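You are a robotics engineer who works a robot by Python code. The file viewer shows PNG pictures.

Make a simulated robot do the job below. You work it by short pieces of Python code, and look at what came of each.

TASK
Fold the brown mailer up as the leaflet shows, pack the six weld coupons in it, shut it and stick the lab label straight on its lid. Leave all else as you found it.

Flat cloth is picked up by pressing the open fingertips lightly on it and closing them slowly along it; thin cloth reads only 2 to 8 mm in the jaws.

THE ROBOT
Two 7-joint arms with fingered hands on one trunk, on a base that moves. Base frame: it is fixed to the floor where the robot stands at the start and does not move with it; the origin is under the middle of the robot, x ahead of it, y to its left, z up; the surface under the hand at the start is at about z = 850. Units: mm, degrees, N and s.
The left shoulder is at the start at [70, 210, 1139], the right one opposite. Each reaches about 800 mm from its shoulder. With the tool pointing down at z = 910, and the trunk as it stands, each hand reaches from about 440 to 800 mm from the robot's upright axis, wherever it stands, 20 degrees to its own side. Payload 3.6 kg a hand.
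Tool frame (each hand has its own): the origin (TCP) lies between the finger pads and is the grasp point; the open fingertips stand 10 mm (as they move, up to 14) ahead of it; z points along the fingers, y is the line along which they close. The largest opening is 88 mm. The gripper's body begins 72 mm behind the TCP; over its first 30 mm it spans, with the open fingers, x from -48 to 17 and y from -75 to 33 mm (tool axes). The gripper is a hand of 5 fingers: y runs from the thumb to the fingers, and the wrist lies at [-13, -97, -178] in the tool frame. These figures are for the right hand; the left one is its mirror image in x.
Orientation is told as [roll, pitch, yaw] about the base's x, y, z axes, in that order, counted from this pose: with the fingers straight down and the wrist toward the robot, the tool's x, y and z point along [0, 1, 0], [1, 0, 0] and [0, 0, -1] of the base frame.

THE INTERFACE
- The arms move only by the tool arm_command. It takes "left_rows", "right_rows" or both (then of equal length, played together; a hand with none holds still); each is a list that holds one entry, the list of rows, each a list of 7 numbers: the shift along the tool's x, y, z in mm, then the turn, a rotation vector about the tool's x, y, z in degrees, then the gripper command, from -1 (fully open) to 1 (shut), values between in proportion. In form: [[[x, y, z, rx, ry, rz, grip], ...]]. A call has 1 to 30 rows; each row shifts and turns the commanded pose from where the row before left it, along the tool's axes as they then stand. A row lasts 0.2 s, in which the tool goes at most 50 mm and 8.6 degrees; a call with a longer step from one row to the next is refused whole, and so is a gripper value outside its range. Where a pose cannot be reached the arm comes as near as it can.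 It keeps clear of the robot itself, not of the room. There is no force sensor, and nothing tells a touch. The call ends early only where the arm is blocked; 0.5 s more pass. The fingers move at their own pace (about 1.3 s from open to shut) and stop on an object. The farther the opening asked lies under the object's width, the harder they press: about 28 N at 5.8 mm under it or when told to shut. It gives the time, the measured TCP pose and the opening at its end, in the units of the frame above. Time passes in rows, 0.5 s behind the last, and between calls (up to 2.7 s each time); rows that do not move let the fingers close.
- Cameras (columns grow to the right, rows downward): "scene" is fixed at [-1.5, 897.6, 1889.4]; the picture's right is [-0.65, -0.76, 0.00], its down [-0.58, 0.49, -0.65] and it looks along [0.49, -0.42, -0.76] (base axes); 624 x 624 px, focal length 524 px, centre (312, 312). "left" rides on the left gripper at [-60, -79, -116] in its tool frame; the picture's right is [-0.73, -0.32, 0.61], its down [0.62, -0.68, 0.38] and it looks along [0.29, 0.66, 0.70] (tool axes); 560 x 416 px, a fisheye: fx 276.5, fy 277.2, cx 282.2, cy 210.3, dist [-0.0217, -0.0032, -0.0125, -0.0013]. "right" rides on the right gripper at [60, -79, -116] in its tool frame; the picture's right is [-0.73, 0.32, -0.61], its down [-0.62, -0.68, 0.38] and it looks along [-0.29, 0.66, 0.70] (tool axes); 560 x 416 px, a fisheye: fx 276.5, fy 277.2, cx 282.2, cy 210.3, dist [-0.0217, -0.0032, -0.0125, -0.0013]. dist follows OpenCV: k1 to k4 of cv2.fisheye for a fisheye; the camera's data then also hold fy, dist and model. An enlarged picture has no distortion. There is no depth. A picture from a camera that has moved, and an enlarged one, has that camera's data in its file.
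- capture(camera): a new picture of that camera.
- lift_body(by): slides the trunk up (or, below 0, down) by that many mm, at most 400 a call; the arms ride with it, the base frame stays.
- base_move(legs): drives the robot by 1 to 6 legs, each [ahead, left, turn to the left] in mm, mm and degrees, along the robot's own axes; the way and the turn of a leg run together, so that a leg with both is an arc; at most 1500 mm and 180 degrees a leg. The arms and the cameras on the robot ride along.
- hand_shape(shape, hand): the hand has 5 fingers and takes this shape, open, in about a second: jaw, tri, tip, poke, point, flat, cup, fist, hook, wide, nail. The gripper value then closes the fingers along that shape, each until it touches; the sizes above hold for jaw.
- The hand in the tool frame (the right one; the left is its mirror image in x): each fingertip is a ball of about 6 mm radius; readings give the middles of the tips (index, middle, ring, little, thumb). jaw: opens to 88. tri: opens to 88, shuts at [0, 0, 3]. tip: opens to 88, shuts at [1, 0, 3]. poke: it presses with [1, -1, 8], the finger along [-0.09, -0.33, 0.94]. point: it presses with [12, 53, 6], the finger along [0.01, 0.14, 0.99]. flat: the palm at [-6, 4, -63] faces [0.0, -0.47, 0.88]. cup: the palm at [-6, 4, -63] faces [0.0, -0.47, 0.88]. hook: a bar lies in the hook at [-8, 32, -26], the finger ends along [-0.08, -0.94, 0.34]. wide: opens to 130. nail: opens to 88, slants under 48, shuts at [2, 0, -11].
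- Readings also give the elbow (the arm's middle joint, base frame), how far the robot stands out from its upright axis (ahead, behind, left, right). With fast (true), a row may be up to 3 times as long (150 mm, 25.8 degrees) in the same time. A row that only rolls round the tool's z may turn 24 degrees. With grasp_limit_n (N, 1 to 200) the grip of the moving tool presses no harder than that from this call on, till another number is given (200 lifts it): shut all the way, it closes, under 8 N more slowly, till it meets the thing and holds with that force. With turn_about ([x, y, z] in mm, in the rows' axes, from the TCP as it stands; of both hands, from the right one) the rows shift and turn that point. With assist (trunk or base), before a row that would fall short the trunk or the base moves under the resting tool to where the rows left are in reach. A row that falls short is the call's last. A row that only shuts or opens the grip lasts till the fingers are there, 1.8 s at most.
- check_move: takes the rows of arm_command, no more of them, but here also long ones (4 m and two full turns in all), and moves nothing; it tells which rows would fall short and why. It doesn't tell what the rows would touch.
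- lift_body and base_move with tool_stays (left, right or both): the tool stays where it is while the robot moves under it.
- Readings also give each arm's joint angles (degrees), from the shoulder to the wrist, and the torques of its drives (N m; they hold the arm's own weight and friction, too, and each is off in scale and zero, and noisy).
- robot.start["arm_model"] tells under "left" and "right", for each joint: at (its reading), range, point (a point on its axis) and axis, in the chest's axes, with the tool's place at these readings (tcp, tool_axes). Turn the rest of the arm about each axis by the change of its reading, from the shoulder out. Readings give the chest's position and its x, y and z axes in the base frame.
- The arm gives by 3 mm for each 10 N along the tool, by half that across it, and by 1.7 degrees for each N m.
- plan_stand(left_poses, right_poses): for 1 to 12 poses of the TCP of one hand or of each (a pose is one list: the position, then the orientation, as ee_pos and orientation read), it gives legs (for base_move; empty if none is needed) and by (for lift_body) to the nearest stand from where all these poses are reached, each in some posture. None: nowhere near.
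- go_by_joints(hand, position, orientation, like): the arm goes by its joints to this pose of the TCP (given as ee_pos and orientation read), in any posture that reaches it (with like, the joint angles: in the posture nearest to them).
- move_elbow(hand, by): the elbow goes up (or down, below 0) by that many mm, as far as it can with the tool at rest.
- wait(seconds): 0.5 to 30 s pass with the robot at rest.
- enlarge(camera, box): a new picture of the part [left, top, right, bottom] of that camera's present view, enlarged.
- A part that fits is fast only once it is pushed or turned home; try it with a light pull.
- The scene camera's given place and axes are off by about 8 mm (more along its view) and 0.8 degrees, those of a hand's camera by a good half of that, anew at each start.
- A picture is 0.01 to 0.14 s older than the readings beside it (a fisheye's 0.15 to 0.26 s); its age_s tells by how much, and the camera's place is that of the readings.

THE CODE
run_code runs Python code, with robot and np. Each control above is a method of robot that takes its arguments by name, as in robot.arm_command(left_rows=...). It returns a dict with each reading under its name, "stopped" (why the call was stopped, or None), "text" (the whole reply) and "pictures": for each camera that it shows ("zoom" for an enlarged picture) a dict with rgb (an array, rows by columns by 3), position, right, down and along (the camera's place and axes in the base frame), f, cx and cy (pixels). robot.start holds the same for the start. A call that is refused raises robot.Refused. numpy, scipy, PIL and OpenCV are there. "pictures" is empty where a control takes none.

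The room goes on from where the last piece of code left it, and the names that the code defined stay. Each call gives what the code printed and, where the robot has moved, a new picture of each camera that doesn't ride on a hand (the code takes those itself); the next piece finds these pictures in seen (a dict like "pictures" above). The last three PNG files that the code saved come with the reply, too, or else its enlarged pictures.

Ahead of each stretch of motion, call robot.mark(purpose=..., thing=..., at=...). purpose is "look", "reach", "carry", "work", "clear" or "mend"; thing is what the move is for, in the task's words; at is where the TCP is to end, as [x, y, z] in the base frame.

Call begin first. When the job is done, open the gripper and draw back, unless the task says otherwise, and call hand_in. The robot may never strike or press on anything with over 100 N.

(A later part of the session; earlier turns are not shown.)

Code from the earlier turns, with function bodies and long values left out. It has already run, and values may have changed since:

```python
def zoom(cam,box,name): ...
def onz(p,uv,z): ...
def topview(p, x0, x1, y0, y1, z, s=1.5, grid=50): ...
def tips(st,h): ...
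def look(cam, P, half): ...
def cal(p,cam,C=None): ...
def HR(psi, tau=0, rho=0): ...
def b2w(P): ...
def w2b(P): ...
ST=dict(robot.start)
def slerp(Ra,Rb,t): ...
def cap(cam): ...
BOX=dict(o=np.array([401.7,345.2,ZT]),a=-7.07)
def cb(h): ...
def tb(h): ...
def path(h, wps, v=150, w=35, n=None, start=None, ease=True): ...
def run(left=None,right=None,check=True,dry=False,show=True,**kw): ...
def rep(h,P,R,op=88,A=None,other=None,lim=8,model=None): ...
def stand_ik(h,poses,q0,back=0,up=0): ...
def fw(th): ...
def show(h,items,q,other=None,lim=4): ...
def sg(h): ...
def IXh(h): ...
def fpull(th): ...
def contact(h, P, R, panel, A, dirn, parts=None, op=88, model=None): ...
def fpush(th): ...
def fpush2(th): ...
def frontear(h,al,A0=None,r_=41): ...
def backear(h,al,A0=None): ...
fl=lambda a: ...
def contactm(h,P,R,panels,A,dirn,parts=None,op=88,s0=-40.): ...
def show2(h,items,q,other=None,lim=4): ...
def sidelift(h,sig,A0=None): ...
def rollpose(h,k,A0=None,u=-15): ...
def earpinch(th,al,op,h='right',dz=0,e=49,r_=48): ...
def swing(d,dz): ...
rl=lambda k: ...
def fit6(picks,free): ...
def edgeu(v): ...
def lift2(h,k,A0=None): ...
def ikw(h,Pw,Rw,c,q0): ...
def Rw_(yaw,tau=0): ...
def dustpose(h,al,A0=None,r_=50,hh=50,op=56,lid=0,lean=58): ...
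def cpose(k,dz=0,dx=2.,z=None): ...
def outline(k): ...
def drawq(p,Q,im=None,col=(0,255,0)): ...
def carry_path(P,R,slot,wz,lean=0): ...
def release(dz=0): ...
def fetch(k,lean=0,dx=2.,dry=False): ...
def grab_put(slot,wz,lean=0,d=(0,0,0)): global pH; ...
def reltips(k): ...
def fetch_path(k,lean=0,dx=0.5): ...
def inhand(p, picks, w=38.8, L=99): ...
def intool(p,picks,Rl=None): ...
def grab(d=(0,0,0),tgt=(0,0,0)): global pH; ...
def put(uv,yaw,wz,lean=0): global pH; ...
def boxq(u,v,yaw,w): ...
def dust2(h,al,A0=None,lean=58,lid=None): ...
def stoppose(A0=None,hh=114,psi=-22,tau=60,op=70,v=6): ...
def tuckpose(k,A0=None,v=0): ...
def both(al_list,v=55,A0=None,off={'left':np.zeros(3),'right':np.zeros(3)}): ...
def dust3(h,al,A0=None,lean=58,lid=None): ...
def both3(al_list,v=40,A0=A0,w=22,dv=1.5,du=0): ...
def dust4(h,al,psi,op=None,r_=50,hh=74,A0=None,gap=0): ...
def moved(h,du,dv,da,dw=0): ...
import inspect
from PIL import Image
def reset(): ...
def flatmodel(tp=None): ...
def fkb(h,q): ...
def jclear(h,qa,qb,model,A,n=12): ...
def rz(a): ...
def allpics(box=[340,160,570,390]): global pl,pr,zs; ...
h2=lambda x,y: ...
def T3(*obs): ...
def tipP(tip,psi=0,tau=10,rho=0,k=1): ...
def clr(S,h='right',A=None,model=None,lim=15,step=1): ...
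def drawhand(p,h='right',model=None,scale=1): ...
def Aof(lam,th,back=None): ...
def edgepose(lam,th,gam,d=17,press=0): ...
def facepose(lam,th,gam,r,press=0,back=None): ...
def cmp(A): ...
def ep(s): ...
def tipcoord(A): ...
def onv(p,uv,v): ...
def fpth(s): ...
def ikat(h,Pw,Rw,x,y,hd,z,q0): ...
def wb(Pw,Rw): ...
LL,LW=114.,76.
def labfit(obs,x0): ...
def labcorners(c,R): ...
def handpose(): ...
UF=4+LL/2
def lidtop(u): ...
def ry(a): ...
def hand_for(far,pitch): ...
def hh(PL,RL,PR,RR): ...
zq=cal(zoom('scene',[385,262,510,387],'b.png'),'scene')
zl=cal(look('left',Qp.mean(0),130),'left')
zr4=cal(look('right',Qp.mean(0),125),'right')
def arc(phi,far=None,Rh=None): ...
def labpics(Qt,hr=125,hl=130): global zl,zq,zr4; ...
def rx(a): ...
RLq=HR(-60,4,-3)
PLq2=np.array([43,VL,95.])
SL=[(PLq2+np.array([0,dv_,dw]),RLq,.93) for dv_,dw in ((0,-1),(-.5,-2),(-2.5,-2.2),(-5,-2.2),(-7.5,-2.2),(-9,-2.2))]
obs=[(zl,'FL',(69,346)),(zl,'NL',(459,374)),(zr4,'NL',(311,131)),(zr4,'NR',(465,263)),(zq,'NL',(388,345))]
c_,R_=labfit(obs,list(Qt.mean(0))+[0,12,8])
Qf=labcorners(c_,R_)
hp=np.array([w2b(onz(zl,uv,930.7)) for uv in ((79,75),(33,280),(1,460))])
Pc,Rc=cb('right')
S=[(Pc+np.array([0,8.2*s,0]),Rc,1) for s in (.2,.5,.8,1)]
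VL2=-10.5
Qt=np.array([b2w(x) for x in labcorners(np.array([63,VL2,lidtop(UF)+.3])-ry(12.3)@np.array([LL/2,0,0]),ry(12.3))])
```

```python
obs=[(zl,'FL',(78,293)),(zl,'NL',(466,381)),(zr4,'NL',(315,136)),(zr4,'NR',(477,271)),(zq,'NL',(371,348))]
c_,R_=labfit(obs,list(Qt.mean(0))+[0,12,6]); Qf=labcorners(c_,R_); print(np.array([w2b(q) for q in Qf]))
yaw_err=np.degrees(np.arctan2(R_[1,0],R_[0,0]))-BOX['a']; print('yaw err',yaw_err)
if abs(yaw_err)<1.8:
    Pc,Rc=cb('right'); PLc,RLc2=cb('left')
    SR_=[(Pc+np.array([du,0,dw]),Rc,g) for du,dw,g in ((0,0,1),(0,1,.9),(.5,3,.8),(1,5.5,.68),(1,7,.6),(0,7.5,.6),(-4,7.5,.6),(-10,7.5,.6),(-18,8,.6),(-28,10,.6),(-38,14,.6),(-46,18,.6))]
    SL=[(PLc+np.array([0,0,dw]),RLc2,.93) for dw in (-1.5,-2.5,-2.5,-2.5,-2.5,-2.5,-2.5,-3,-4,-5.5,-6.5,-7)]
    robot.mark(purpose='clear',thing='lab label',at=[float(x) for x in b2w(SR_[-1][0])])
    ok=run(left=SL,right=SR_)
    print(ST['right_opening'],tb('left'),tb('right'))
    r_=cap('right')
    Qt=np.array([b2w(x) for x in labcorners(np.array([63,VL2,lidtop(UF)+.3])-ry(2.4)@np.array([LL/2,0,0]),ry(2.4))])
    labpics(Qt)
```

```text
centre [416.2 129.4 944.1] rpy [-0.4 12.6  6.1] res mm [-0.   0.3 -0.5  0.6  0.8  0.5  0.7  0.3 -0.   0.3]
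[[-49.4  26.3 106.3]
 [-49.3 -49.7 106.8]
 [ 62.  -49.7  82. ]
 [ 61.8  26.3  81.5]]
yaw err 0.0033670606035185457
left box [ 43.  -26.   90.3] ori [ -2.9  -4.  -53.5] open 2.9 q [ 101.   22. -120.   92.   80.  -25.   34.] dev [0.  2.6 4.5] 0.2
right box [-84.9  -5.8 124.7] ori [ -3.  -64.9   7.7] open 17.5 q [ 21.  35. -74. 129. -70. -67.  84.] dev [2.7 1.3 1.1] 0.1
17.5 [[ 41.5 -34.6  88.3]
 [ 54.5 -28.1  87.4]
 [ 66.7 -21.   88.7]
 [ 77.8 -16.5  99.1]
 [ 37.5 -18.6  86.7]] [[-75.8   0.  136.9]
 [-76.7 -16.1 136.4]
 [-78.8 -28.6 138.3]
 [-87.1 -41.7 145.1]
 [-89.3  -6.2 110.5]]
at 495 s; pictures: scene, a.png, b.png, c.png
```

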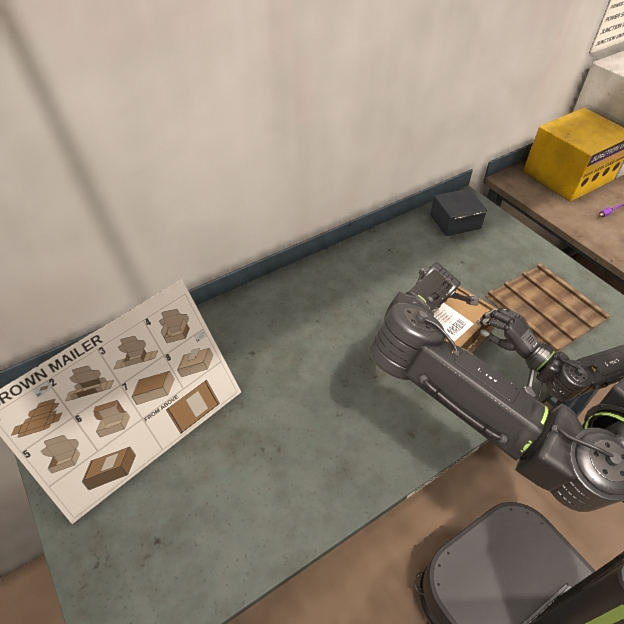

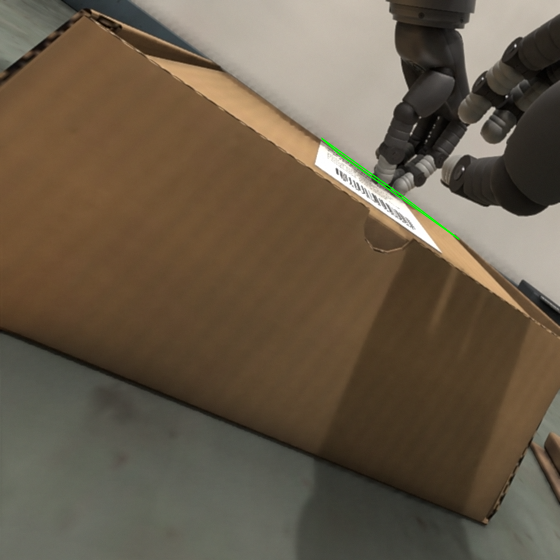

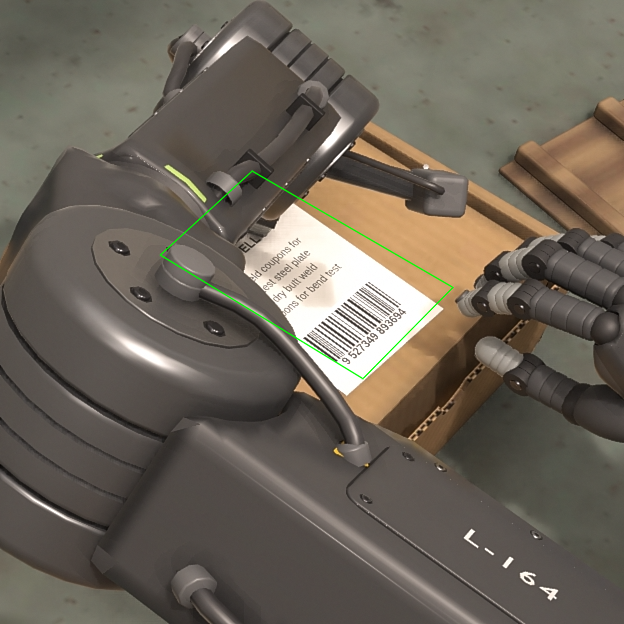

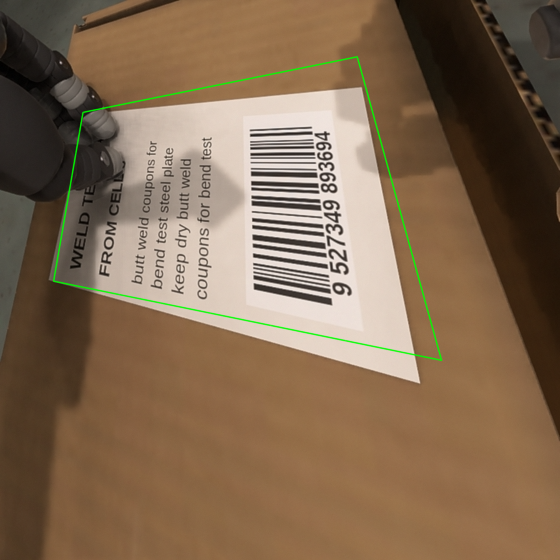

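```python
obs=[(zl,'FL',(48,279)),(zl,'NL',(420,383)),(zl,'NR',(361,87)),(zr4,'NL',(315,163)),(zr4,'NR',(441,251)),(zq,'NR',(441,309)),(zq,'NL',(347,394))]
c_,R_=labfit(obs,list(Qt.mean(0))+[0,0,6]); Qf=labcorners(c_,R_); print(np.array([w2b(q) for q in Qf]))
print('front edge of lid',np.array([w2b(onz(zl,uv,928)) for uv in ((400,3),(470,200),(559,440))]))
print('hinge',np.array([w2b(onz(zl,uv,930.7)) for uv in ((76,28),(32,225),(1,360))]))
print('L tips in label frame',(tips(ST,'left')-c_)@R_)
pl=cal(cap('left'),'left'); Image.fromarray(pl['rgb']).resize((1120,832),Image.LANCZOS).save('pl.png')
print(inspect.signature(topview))
```

```text
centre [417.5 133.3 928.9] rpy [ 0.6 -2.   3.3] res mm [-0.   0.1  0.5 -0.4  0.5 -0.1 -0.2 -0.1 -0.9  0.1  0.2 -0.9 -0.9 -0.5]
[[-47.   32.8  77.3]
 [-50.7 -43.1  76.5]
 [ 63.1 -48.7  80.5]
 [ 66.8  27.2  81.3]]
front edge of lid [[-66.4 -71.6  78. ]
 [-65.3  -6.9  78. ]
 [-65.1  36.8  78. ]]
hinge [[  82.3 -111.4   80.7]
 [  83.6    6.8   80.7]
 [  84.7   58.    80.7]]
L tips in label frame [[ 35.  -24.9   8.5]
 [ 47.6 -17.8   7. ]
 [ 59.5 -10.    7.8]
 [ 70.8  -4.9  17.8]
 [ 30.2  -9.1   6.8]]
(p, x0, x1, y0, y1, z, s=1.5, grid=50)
at 495 s; pictures: pl.png
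```

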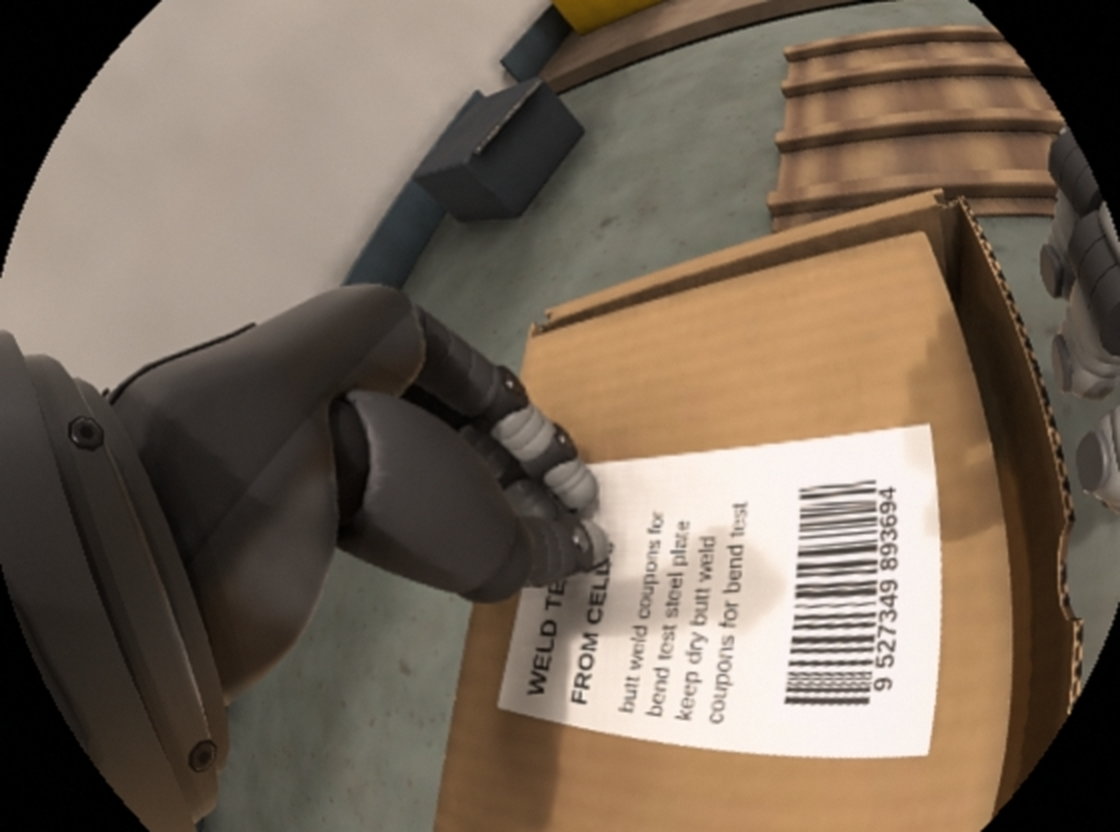

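```python
Pc,Rc=cb('right'); PLc,RLc2=cb('left'); print(PLc)
def LP(u,v,w): return (np.array([u,v,w],float),RLq,.93)
SL=[LP(43,-28,90),LP(40,-26,98),LP(25,-18,102),LP(8,-11,101),LP(3,-9,94),LP(2,-9,87),LP(2,-9,83.5),LP(2,-9,83.5),
    LP(2,-9,89),LP(-1,-9,98),LP(-16,-8,103),LP(-31,-7,102),LP(-35,-7,95),LP(-35,-7,87),LP(-35,-7,82),LP(-36.5,-7,81),LP(-39,-7,81),LP(-41,-7,81),LP(-42,-7,81)]
PRe=np.array([-150,-150,190.]); RRe=HR(-8,50,0)
SR_=path('right',[(Pc+np.array([-35,-40,25]),slerp(Rc,RRe,.3),0),(PRe,RRe,-1)],n=10)
print(min((hh(a[0],a[1],*SR_[min(i,9)][:2]) for i,a in enumerate(SL)),key=lambda t:t[2]))
robot.mark(purpose='work',thing='lab label',at=[float(x) for x in b2w(SL[-1][0])])
ok=run(left=SL,right=SR_)
print(tb('left'),ST['left_joint torques'])
r_=cap('left')
pl=cal(cap('left'),'left'); Image.fromarray(pl['rgb']).resize((1120,832),Image.LANCZOS).save('pl.png')
zr4=cal(look('right',b2w(np.array([-20,0,70.])),110),'right'); Image.fromarray(zr4['rgb']).save('a.png')
```

```text
[ 43.  -28.6  85.8]
('cam', 'midT', np.float64(47.0))
CHECK: right hand would fall short: row 5, 6, 7, 8, 9, 10 (row 5: joint 4 at its end (1 is at the shoulder); short by 16.0 mm and 2.0 degrees; the last pose is in reach with the trunk moved by 100.0 mm; with assist the robot looks for a place from which the rows are in reach)
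left 
[[ 41.5 -34.6  88.3]
 [ 54.5 -28.1  87.4]
 [ 66.7 -21.   88.7]
 [ 77.8 -16.5  99.1]
 [ 37.5 -18.6  86.7]] [8.53, -1.57, 2.43, -0.21, -0.15, 0.13, 0.03]
at 495 s; pictures: scene, pl.png, a.png
```

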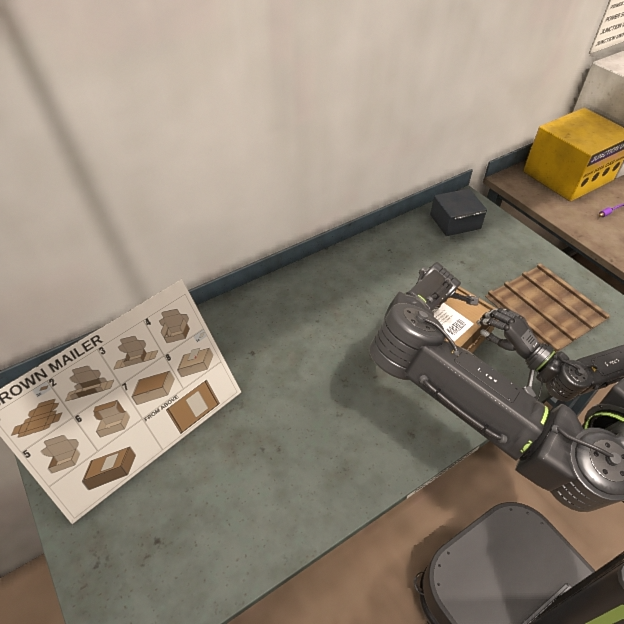

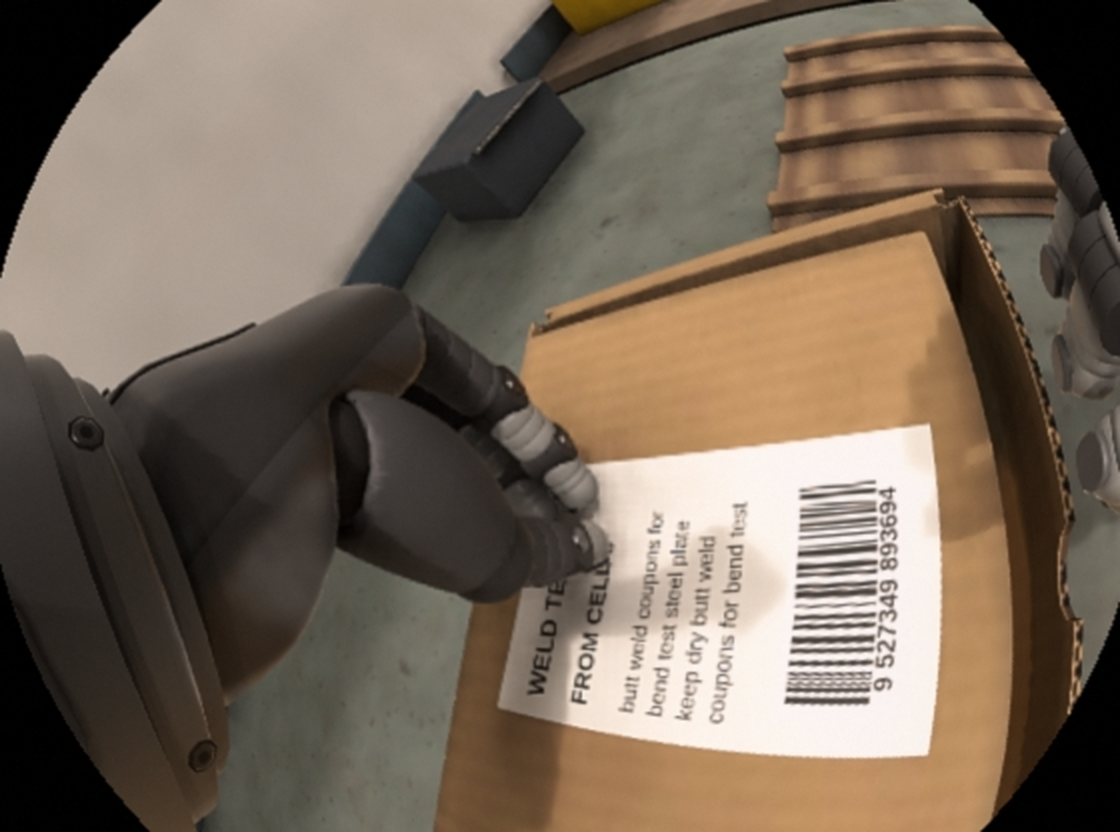

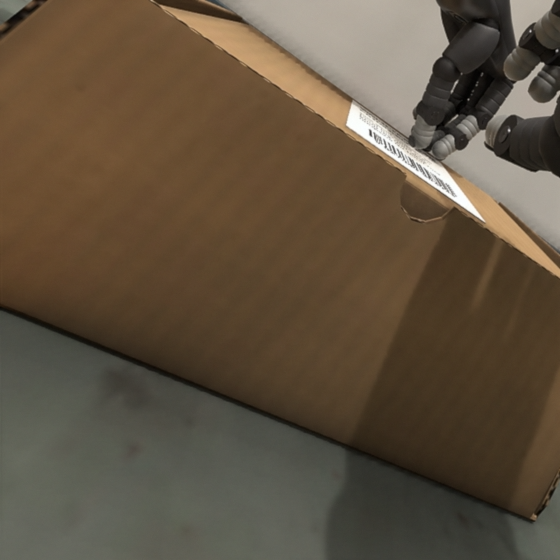

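```python
PRe=np.array([-70,-230,175.]); RRe=HR(-5,58,0)
SR_=path('right',[(Pc+np.array([-5,-50,22]),slerp(Rc,RRe,.3),0),(PRe,RRe,-1)],n=10)
print(min((hh(a[0],a[1],*SR_[min(i,9)][:2]) for i,a in enumerate(SL)),key=lambda t:t[2])); clr(SR_,lim=12)
robot.mark(purpose='work',thing='lab label',at=[float(x) for x in b2w(SL[-1][0])])
ok=run(left=SL,right=SR_)
print(tb('left'),ST['left_joint torques'])
r_=cap('left')
pl=cal(cap('left'),'left'); Image.fromarray(pl['rgb']).resize((1120,832),Image.LANCZOS).save('pl.png')
zr4=cal(look('right',b2w(np.array([0,-60,70.])),90),'right'); Image.fromarray(zr4['rgb']).save('a.png')
```

```text
('cam', 'midT', np.float64(47.0))
left box [-40.7  -8.2  85.8] ori [ -2.7  -4.6 -53.6] open 2.8 q [  99.   30. -117.  113.   51.  -35.   61.] dev [ 1.3 -1.2  4.8] 0.7
right box [ -67.4 -229.9  172.2] ori [  0.1 -58.    0.9] open 79.2 q [ 23.  76. -54. 135. -46. -52. 108.] dev [ 2.6  0.1 -2.8] 0.1
[[-43.2 -13.9  83.1]
 [-30.6  -7.9  84.8]
 [-16.6  -4.1  85.5]
 [ -5.9   1.4  94.8]
 [-41.3  -6.4  86. ]] [5.92, -1.09, -0.23, 1.23, 0.81, -0.38, -0.02]
at 503 s; pictures: scene, pl.png, a.png
```

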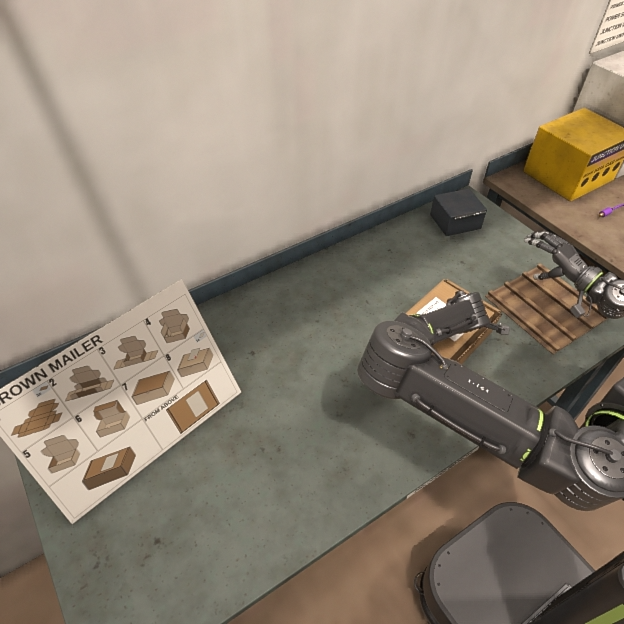

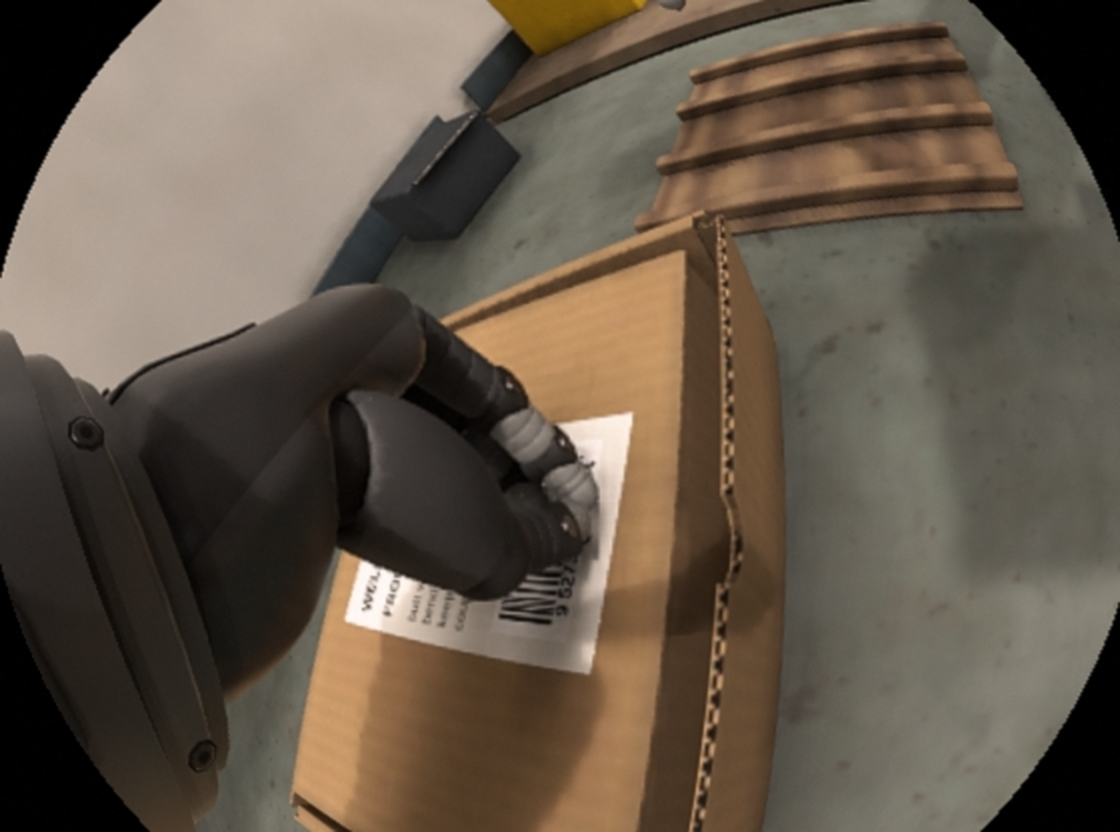

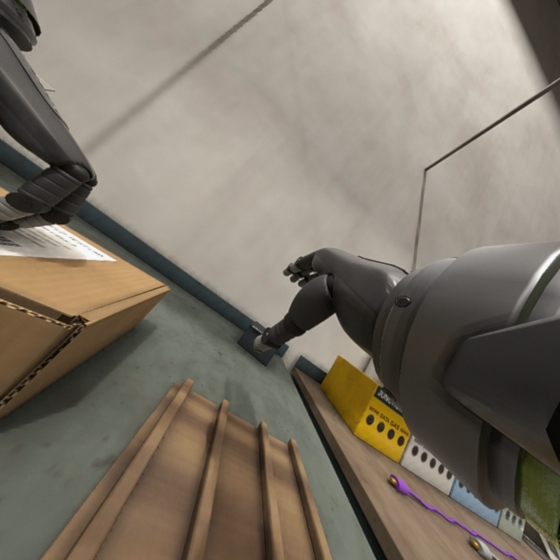

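```python
for nm,uv,w_ in (('lid FR',(685,251),77),('lid front',(650,780),77),('front top R',(720,217),79),('front top',(700,800),79),('back L',(292,800),79.3),('lab NR',(632,412),77.5),('lab NL',(590,673),77.5),('lab FL',(345,621),81)):
    print(nm,w2b(onz(pl,h2(*uv),850+w_)))
print(np.array(ST['left_fingertips']))
```

```text
lid FR [ -67.9 -106.8   77. ]
lid front [-69.   58.7  77. ]
front top R [ -83.2 -116.3   79. ]
front top [-82.9  61.7  79. ]
back L [ 87.2 114.5  79.3]
lab NR [-51.5 -43.4  77.5]
lab NL [-48.2  33.1  77.5]
lab FL [67.9 27.8 81. ]
[[-4.9  3.4  3.2]
 [ 8.9  4.8  1. ]
 [22.8  8.6 -0.1]
 [34.4 10.  -9.9]
 [ 0.3 -1.8 -0.4]]
at 503 s; pictures: none, as the robot has not moved
```

```python
PLe=np.array([0,270,175.]); RLe=HR(-48,10,-12)
SL=[LP(-42,-7,84),LP(-42,-7,88),LP(-42,-7,94),LP(-42,-6,103),LP(-41,-1,116)]
for s in (.08,.19,.32,.45,.58,.71,.83,.93,1):
    P=np.array([-41,-1,116.])*(1-s)+PLe*s+np.array([0,0,30*np.sin(np.pi*s)*(1-s)])
    SL.append((P,slerp(RLq,RLe,s),max(-1,.93-2.6*s)))
robot.mark(purpose='clear',thing='brown mailer',at=[float(x) for x in b2w(PLe)])
ok=run(left=SL)
```

```text
left box [  2.2 270.1 173.5] ori [-12.   -9.9 -39.9] open 82.9 q [ 114.   86. -118.  121.  103.  -39.   -2.] dev [ 2.2  0.1 -1.5] 0.2
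right box [ -67.7 -228.3  173.1] ori [  0.1 -57.9   0.9] open 79.2 q [ 23.  76. -54. 135. -46. -52. 108.] dev [ 2.3  1.7 -1.9] 0.1
at 507 s; pictures: scene
```

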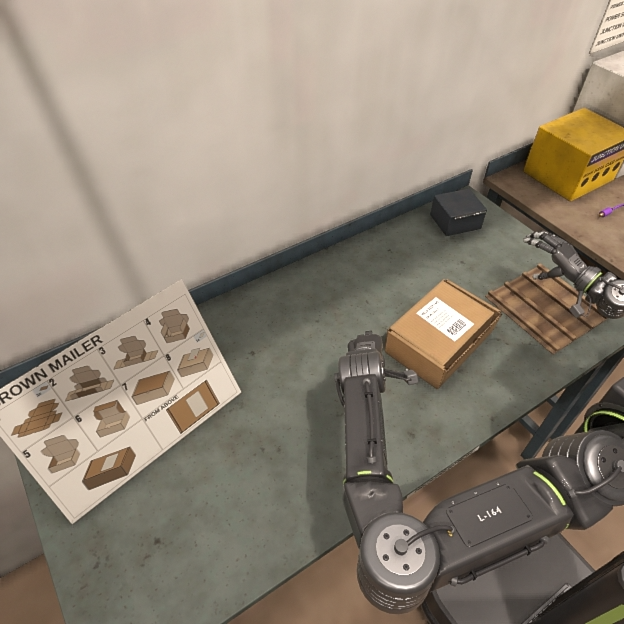

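```python
zs=cal(zoom('scene',[380,270,510,400],'a.png'),'scene')
z2=cal(look('left',b2w(np.array([0,20,60.])),120),'left'); Image.fromarray(z2['rgb']).save('b.png')
z3=cal(look('right',b2w(np.array([-30,-90,75.])),60),'right'); Image.fromarray(z3['rgb']).save('c.png')
```

```text
at 512 s; pictures: a.png, b.png, c.png
```

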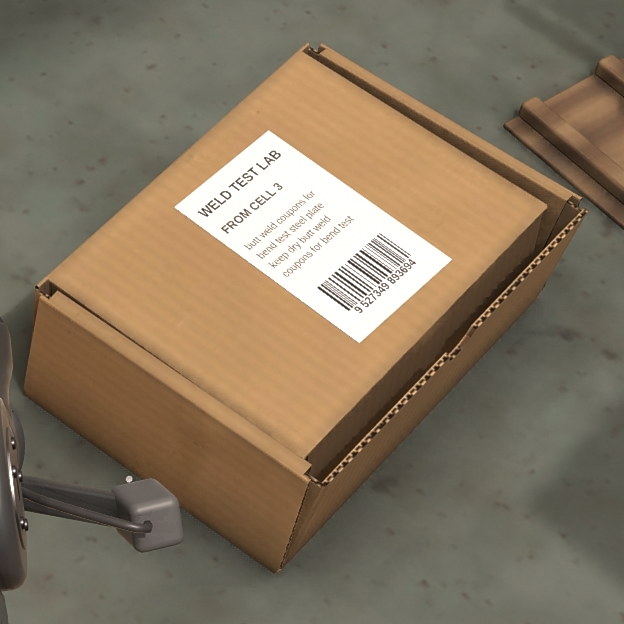

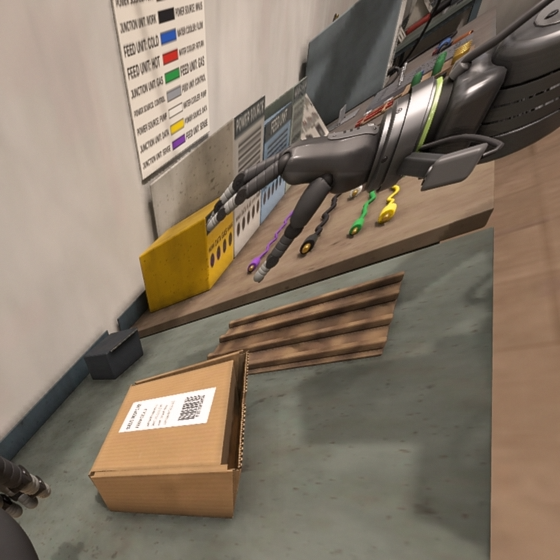

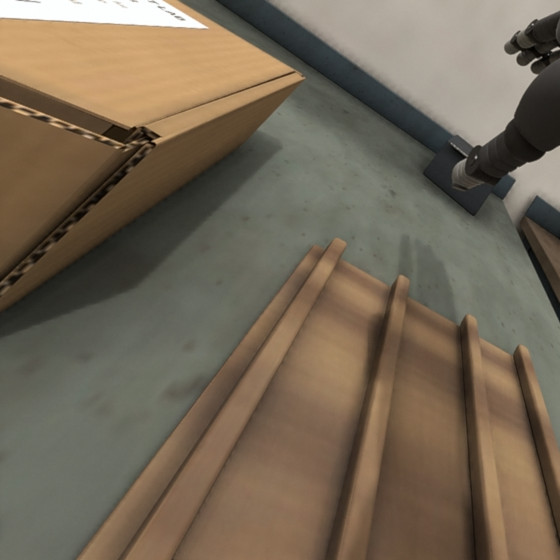

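```python
lab=np.array([w2b(onz(zs,uv,930)) for uv in ((175,206),(268,130),(453,260),(359,342))]); print(lab,lab.mean(0))
d=(lab[0]+lab[1]-lab[2]-lab[3]); ya=np.degrees(np.arctan2(d[1],d[0]))
e=np.array([w2b(onz(zs,uv,929.5)) for uv in ((546,205),(305,457),(306,52),(52,289))]); print(e)
print('label yaw',ya,'front edge',-np.degrees(np.arctan2(e[1,0]-e[0,0],e[1,1]-e[0,1])),'sides',np.degrees(np.arctan2(e[2,1]-e[0,1],e[2,0]-e[0,0])),np.degrees(np.arctan2(e[3,1]-e[1,1],e[3,0]-e[1,0])))
r=robot.wait(seconds=6)
zs2=cal(zoom('scene',[380,270,510,400],'a.png'),'scene')
df=np.abs(zs2['rgb'].astype(float)-zs['rgb'].astype(float)).mean(2); print('change',df[40:580,30:590].mean(),(df[40:450,100:590]>35).sum())
s0=robot.start['pictures']['scene']['rgb']; s1=cap('scene')['rgb']
Image.fromarray(np.hstack([s0,s1])).save('b.png')
z2=cal(look('left',b2w(np.array([0,40,60.])),62),'left'); Image.fromarray(z2['rgb']).save('c.png')
```

```text
[[ 65.2  26.7  80. ]
 [ 61.6 -48.4  80. ]
 [-54.4 -39.9  80. ]
 [-49.7  35.2  80. ]] [ 5.7 -6.6 80. ]
[[ -68.4 -103.6   79.5]
 [ -69.4  108.6   79.5]
 [  79.8 -109.2   79.5]
 [  76.7  111.2   79.5]]
label yaw -4.210073266839031 front edge 0.2764347628099569 sides -2.153521604892712 1.017008701940173
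change 0.7950606261022927 0
at 524 s; pictures: scene, a.png, b.png, c.png
```

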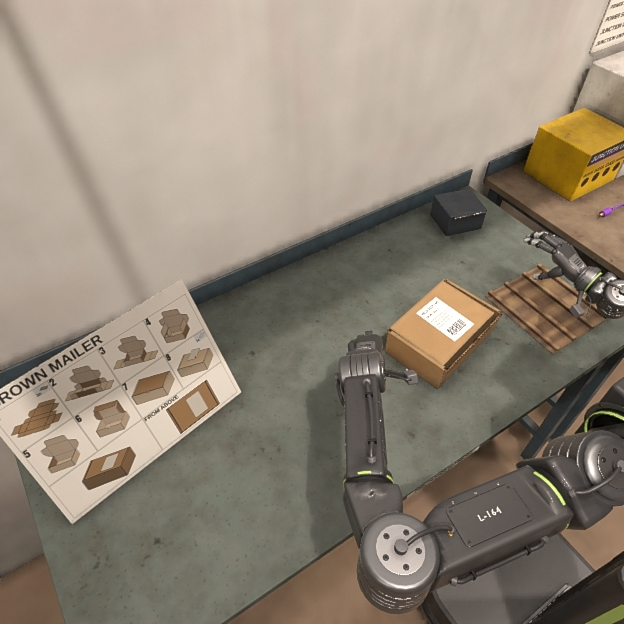

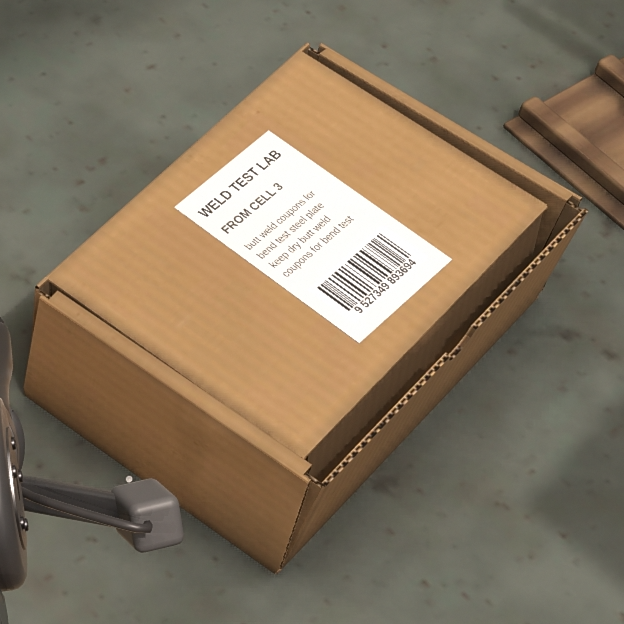

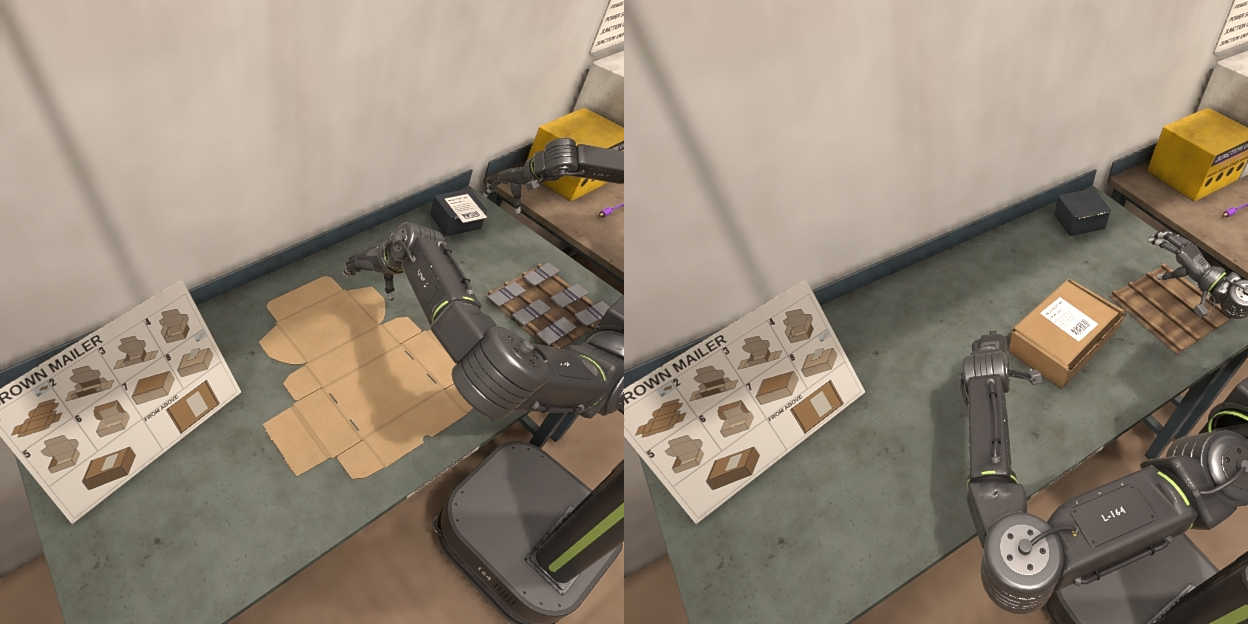

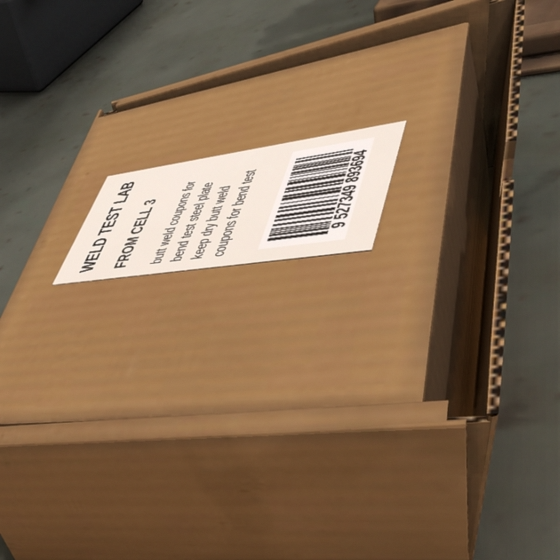

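```python
def edgeang(p,a,b,w_):
    A_,B_=w2b(onz(p,a,850+w_)),w2b(onz(p,b,850+w_)); return -np.degrees(np.arctan2(B_[0]-A_[0],B_[1]-A_[1]))
print('left cam: label near',edgeang(z2,(406,121),(373,250),78),'label far',edgeang(z2,(107,176),(52,285),81),'lid front',edgeang(z2,(468,24),(424,400),77.5))
print('scene: label near',edgeang(zs,(453,260),(359,342),78),'label far',edgeang(zs,(268,130),(175,206),81),'lid front',edgeang(zs,(546,205),(305,457),77.5))
obs=[(z2,'NR',(406,121)),(z2,'NL',(373,250)),(z2,'FR',(107,176)),(z2,'FL',(52,285)),(zs,'NR',(453,260)),(zs,'NL',(359,342)),(zs,'FR',(268,130)),(zs,'FL',(175,206))]
c_,R_=labfit(obs,[417,133,929,0,-2,3]); print(w2b(c_),BOX['a'],ST['left_opening'],ST['right_opening'])
```

```text
left cam: label near -2.536505932721896 label far -2.7853553982847283 lid front -0.009055130497403297
scene: label near -3.546448734088595 label far -2.7505314949360553 lid front 0.2764347628099407
centre [413.8 135.9 932.4] rpy [ 0.5 -1.8  3.3] res mm [ 0.7  0.1 -0.1  0.2 -0.5  0.6 -0.8  0.1 -0.1 -0.5  0.4  0.2  0.7 -0.2  0.  -0.1]
[ 4.7 -5.  82.4] 6.0744056798995 82.9 79.2
at 524 s; pictures: none, as the robot has not moved
```

Request:
hand_in()

```text
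Handed in.
```

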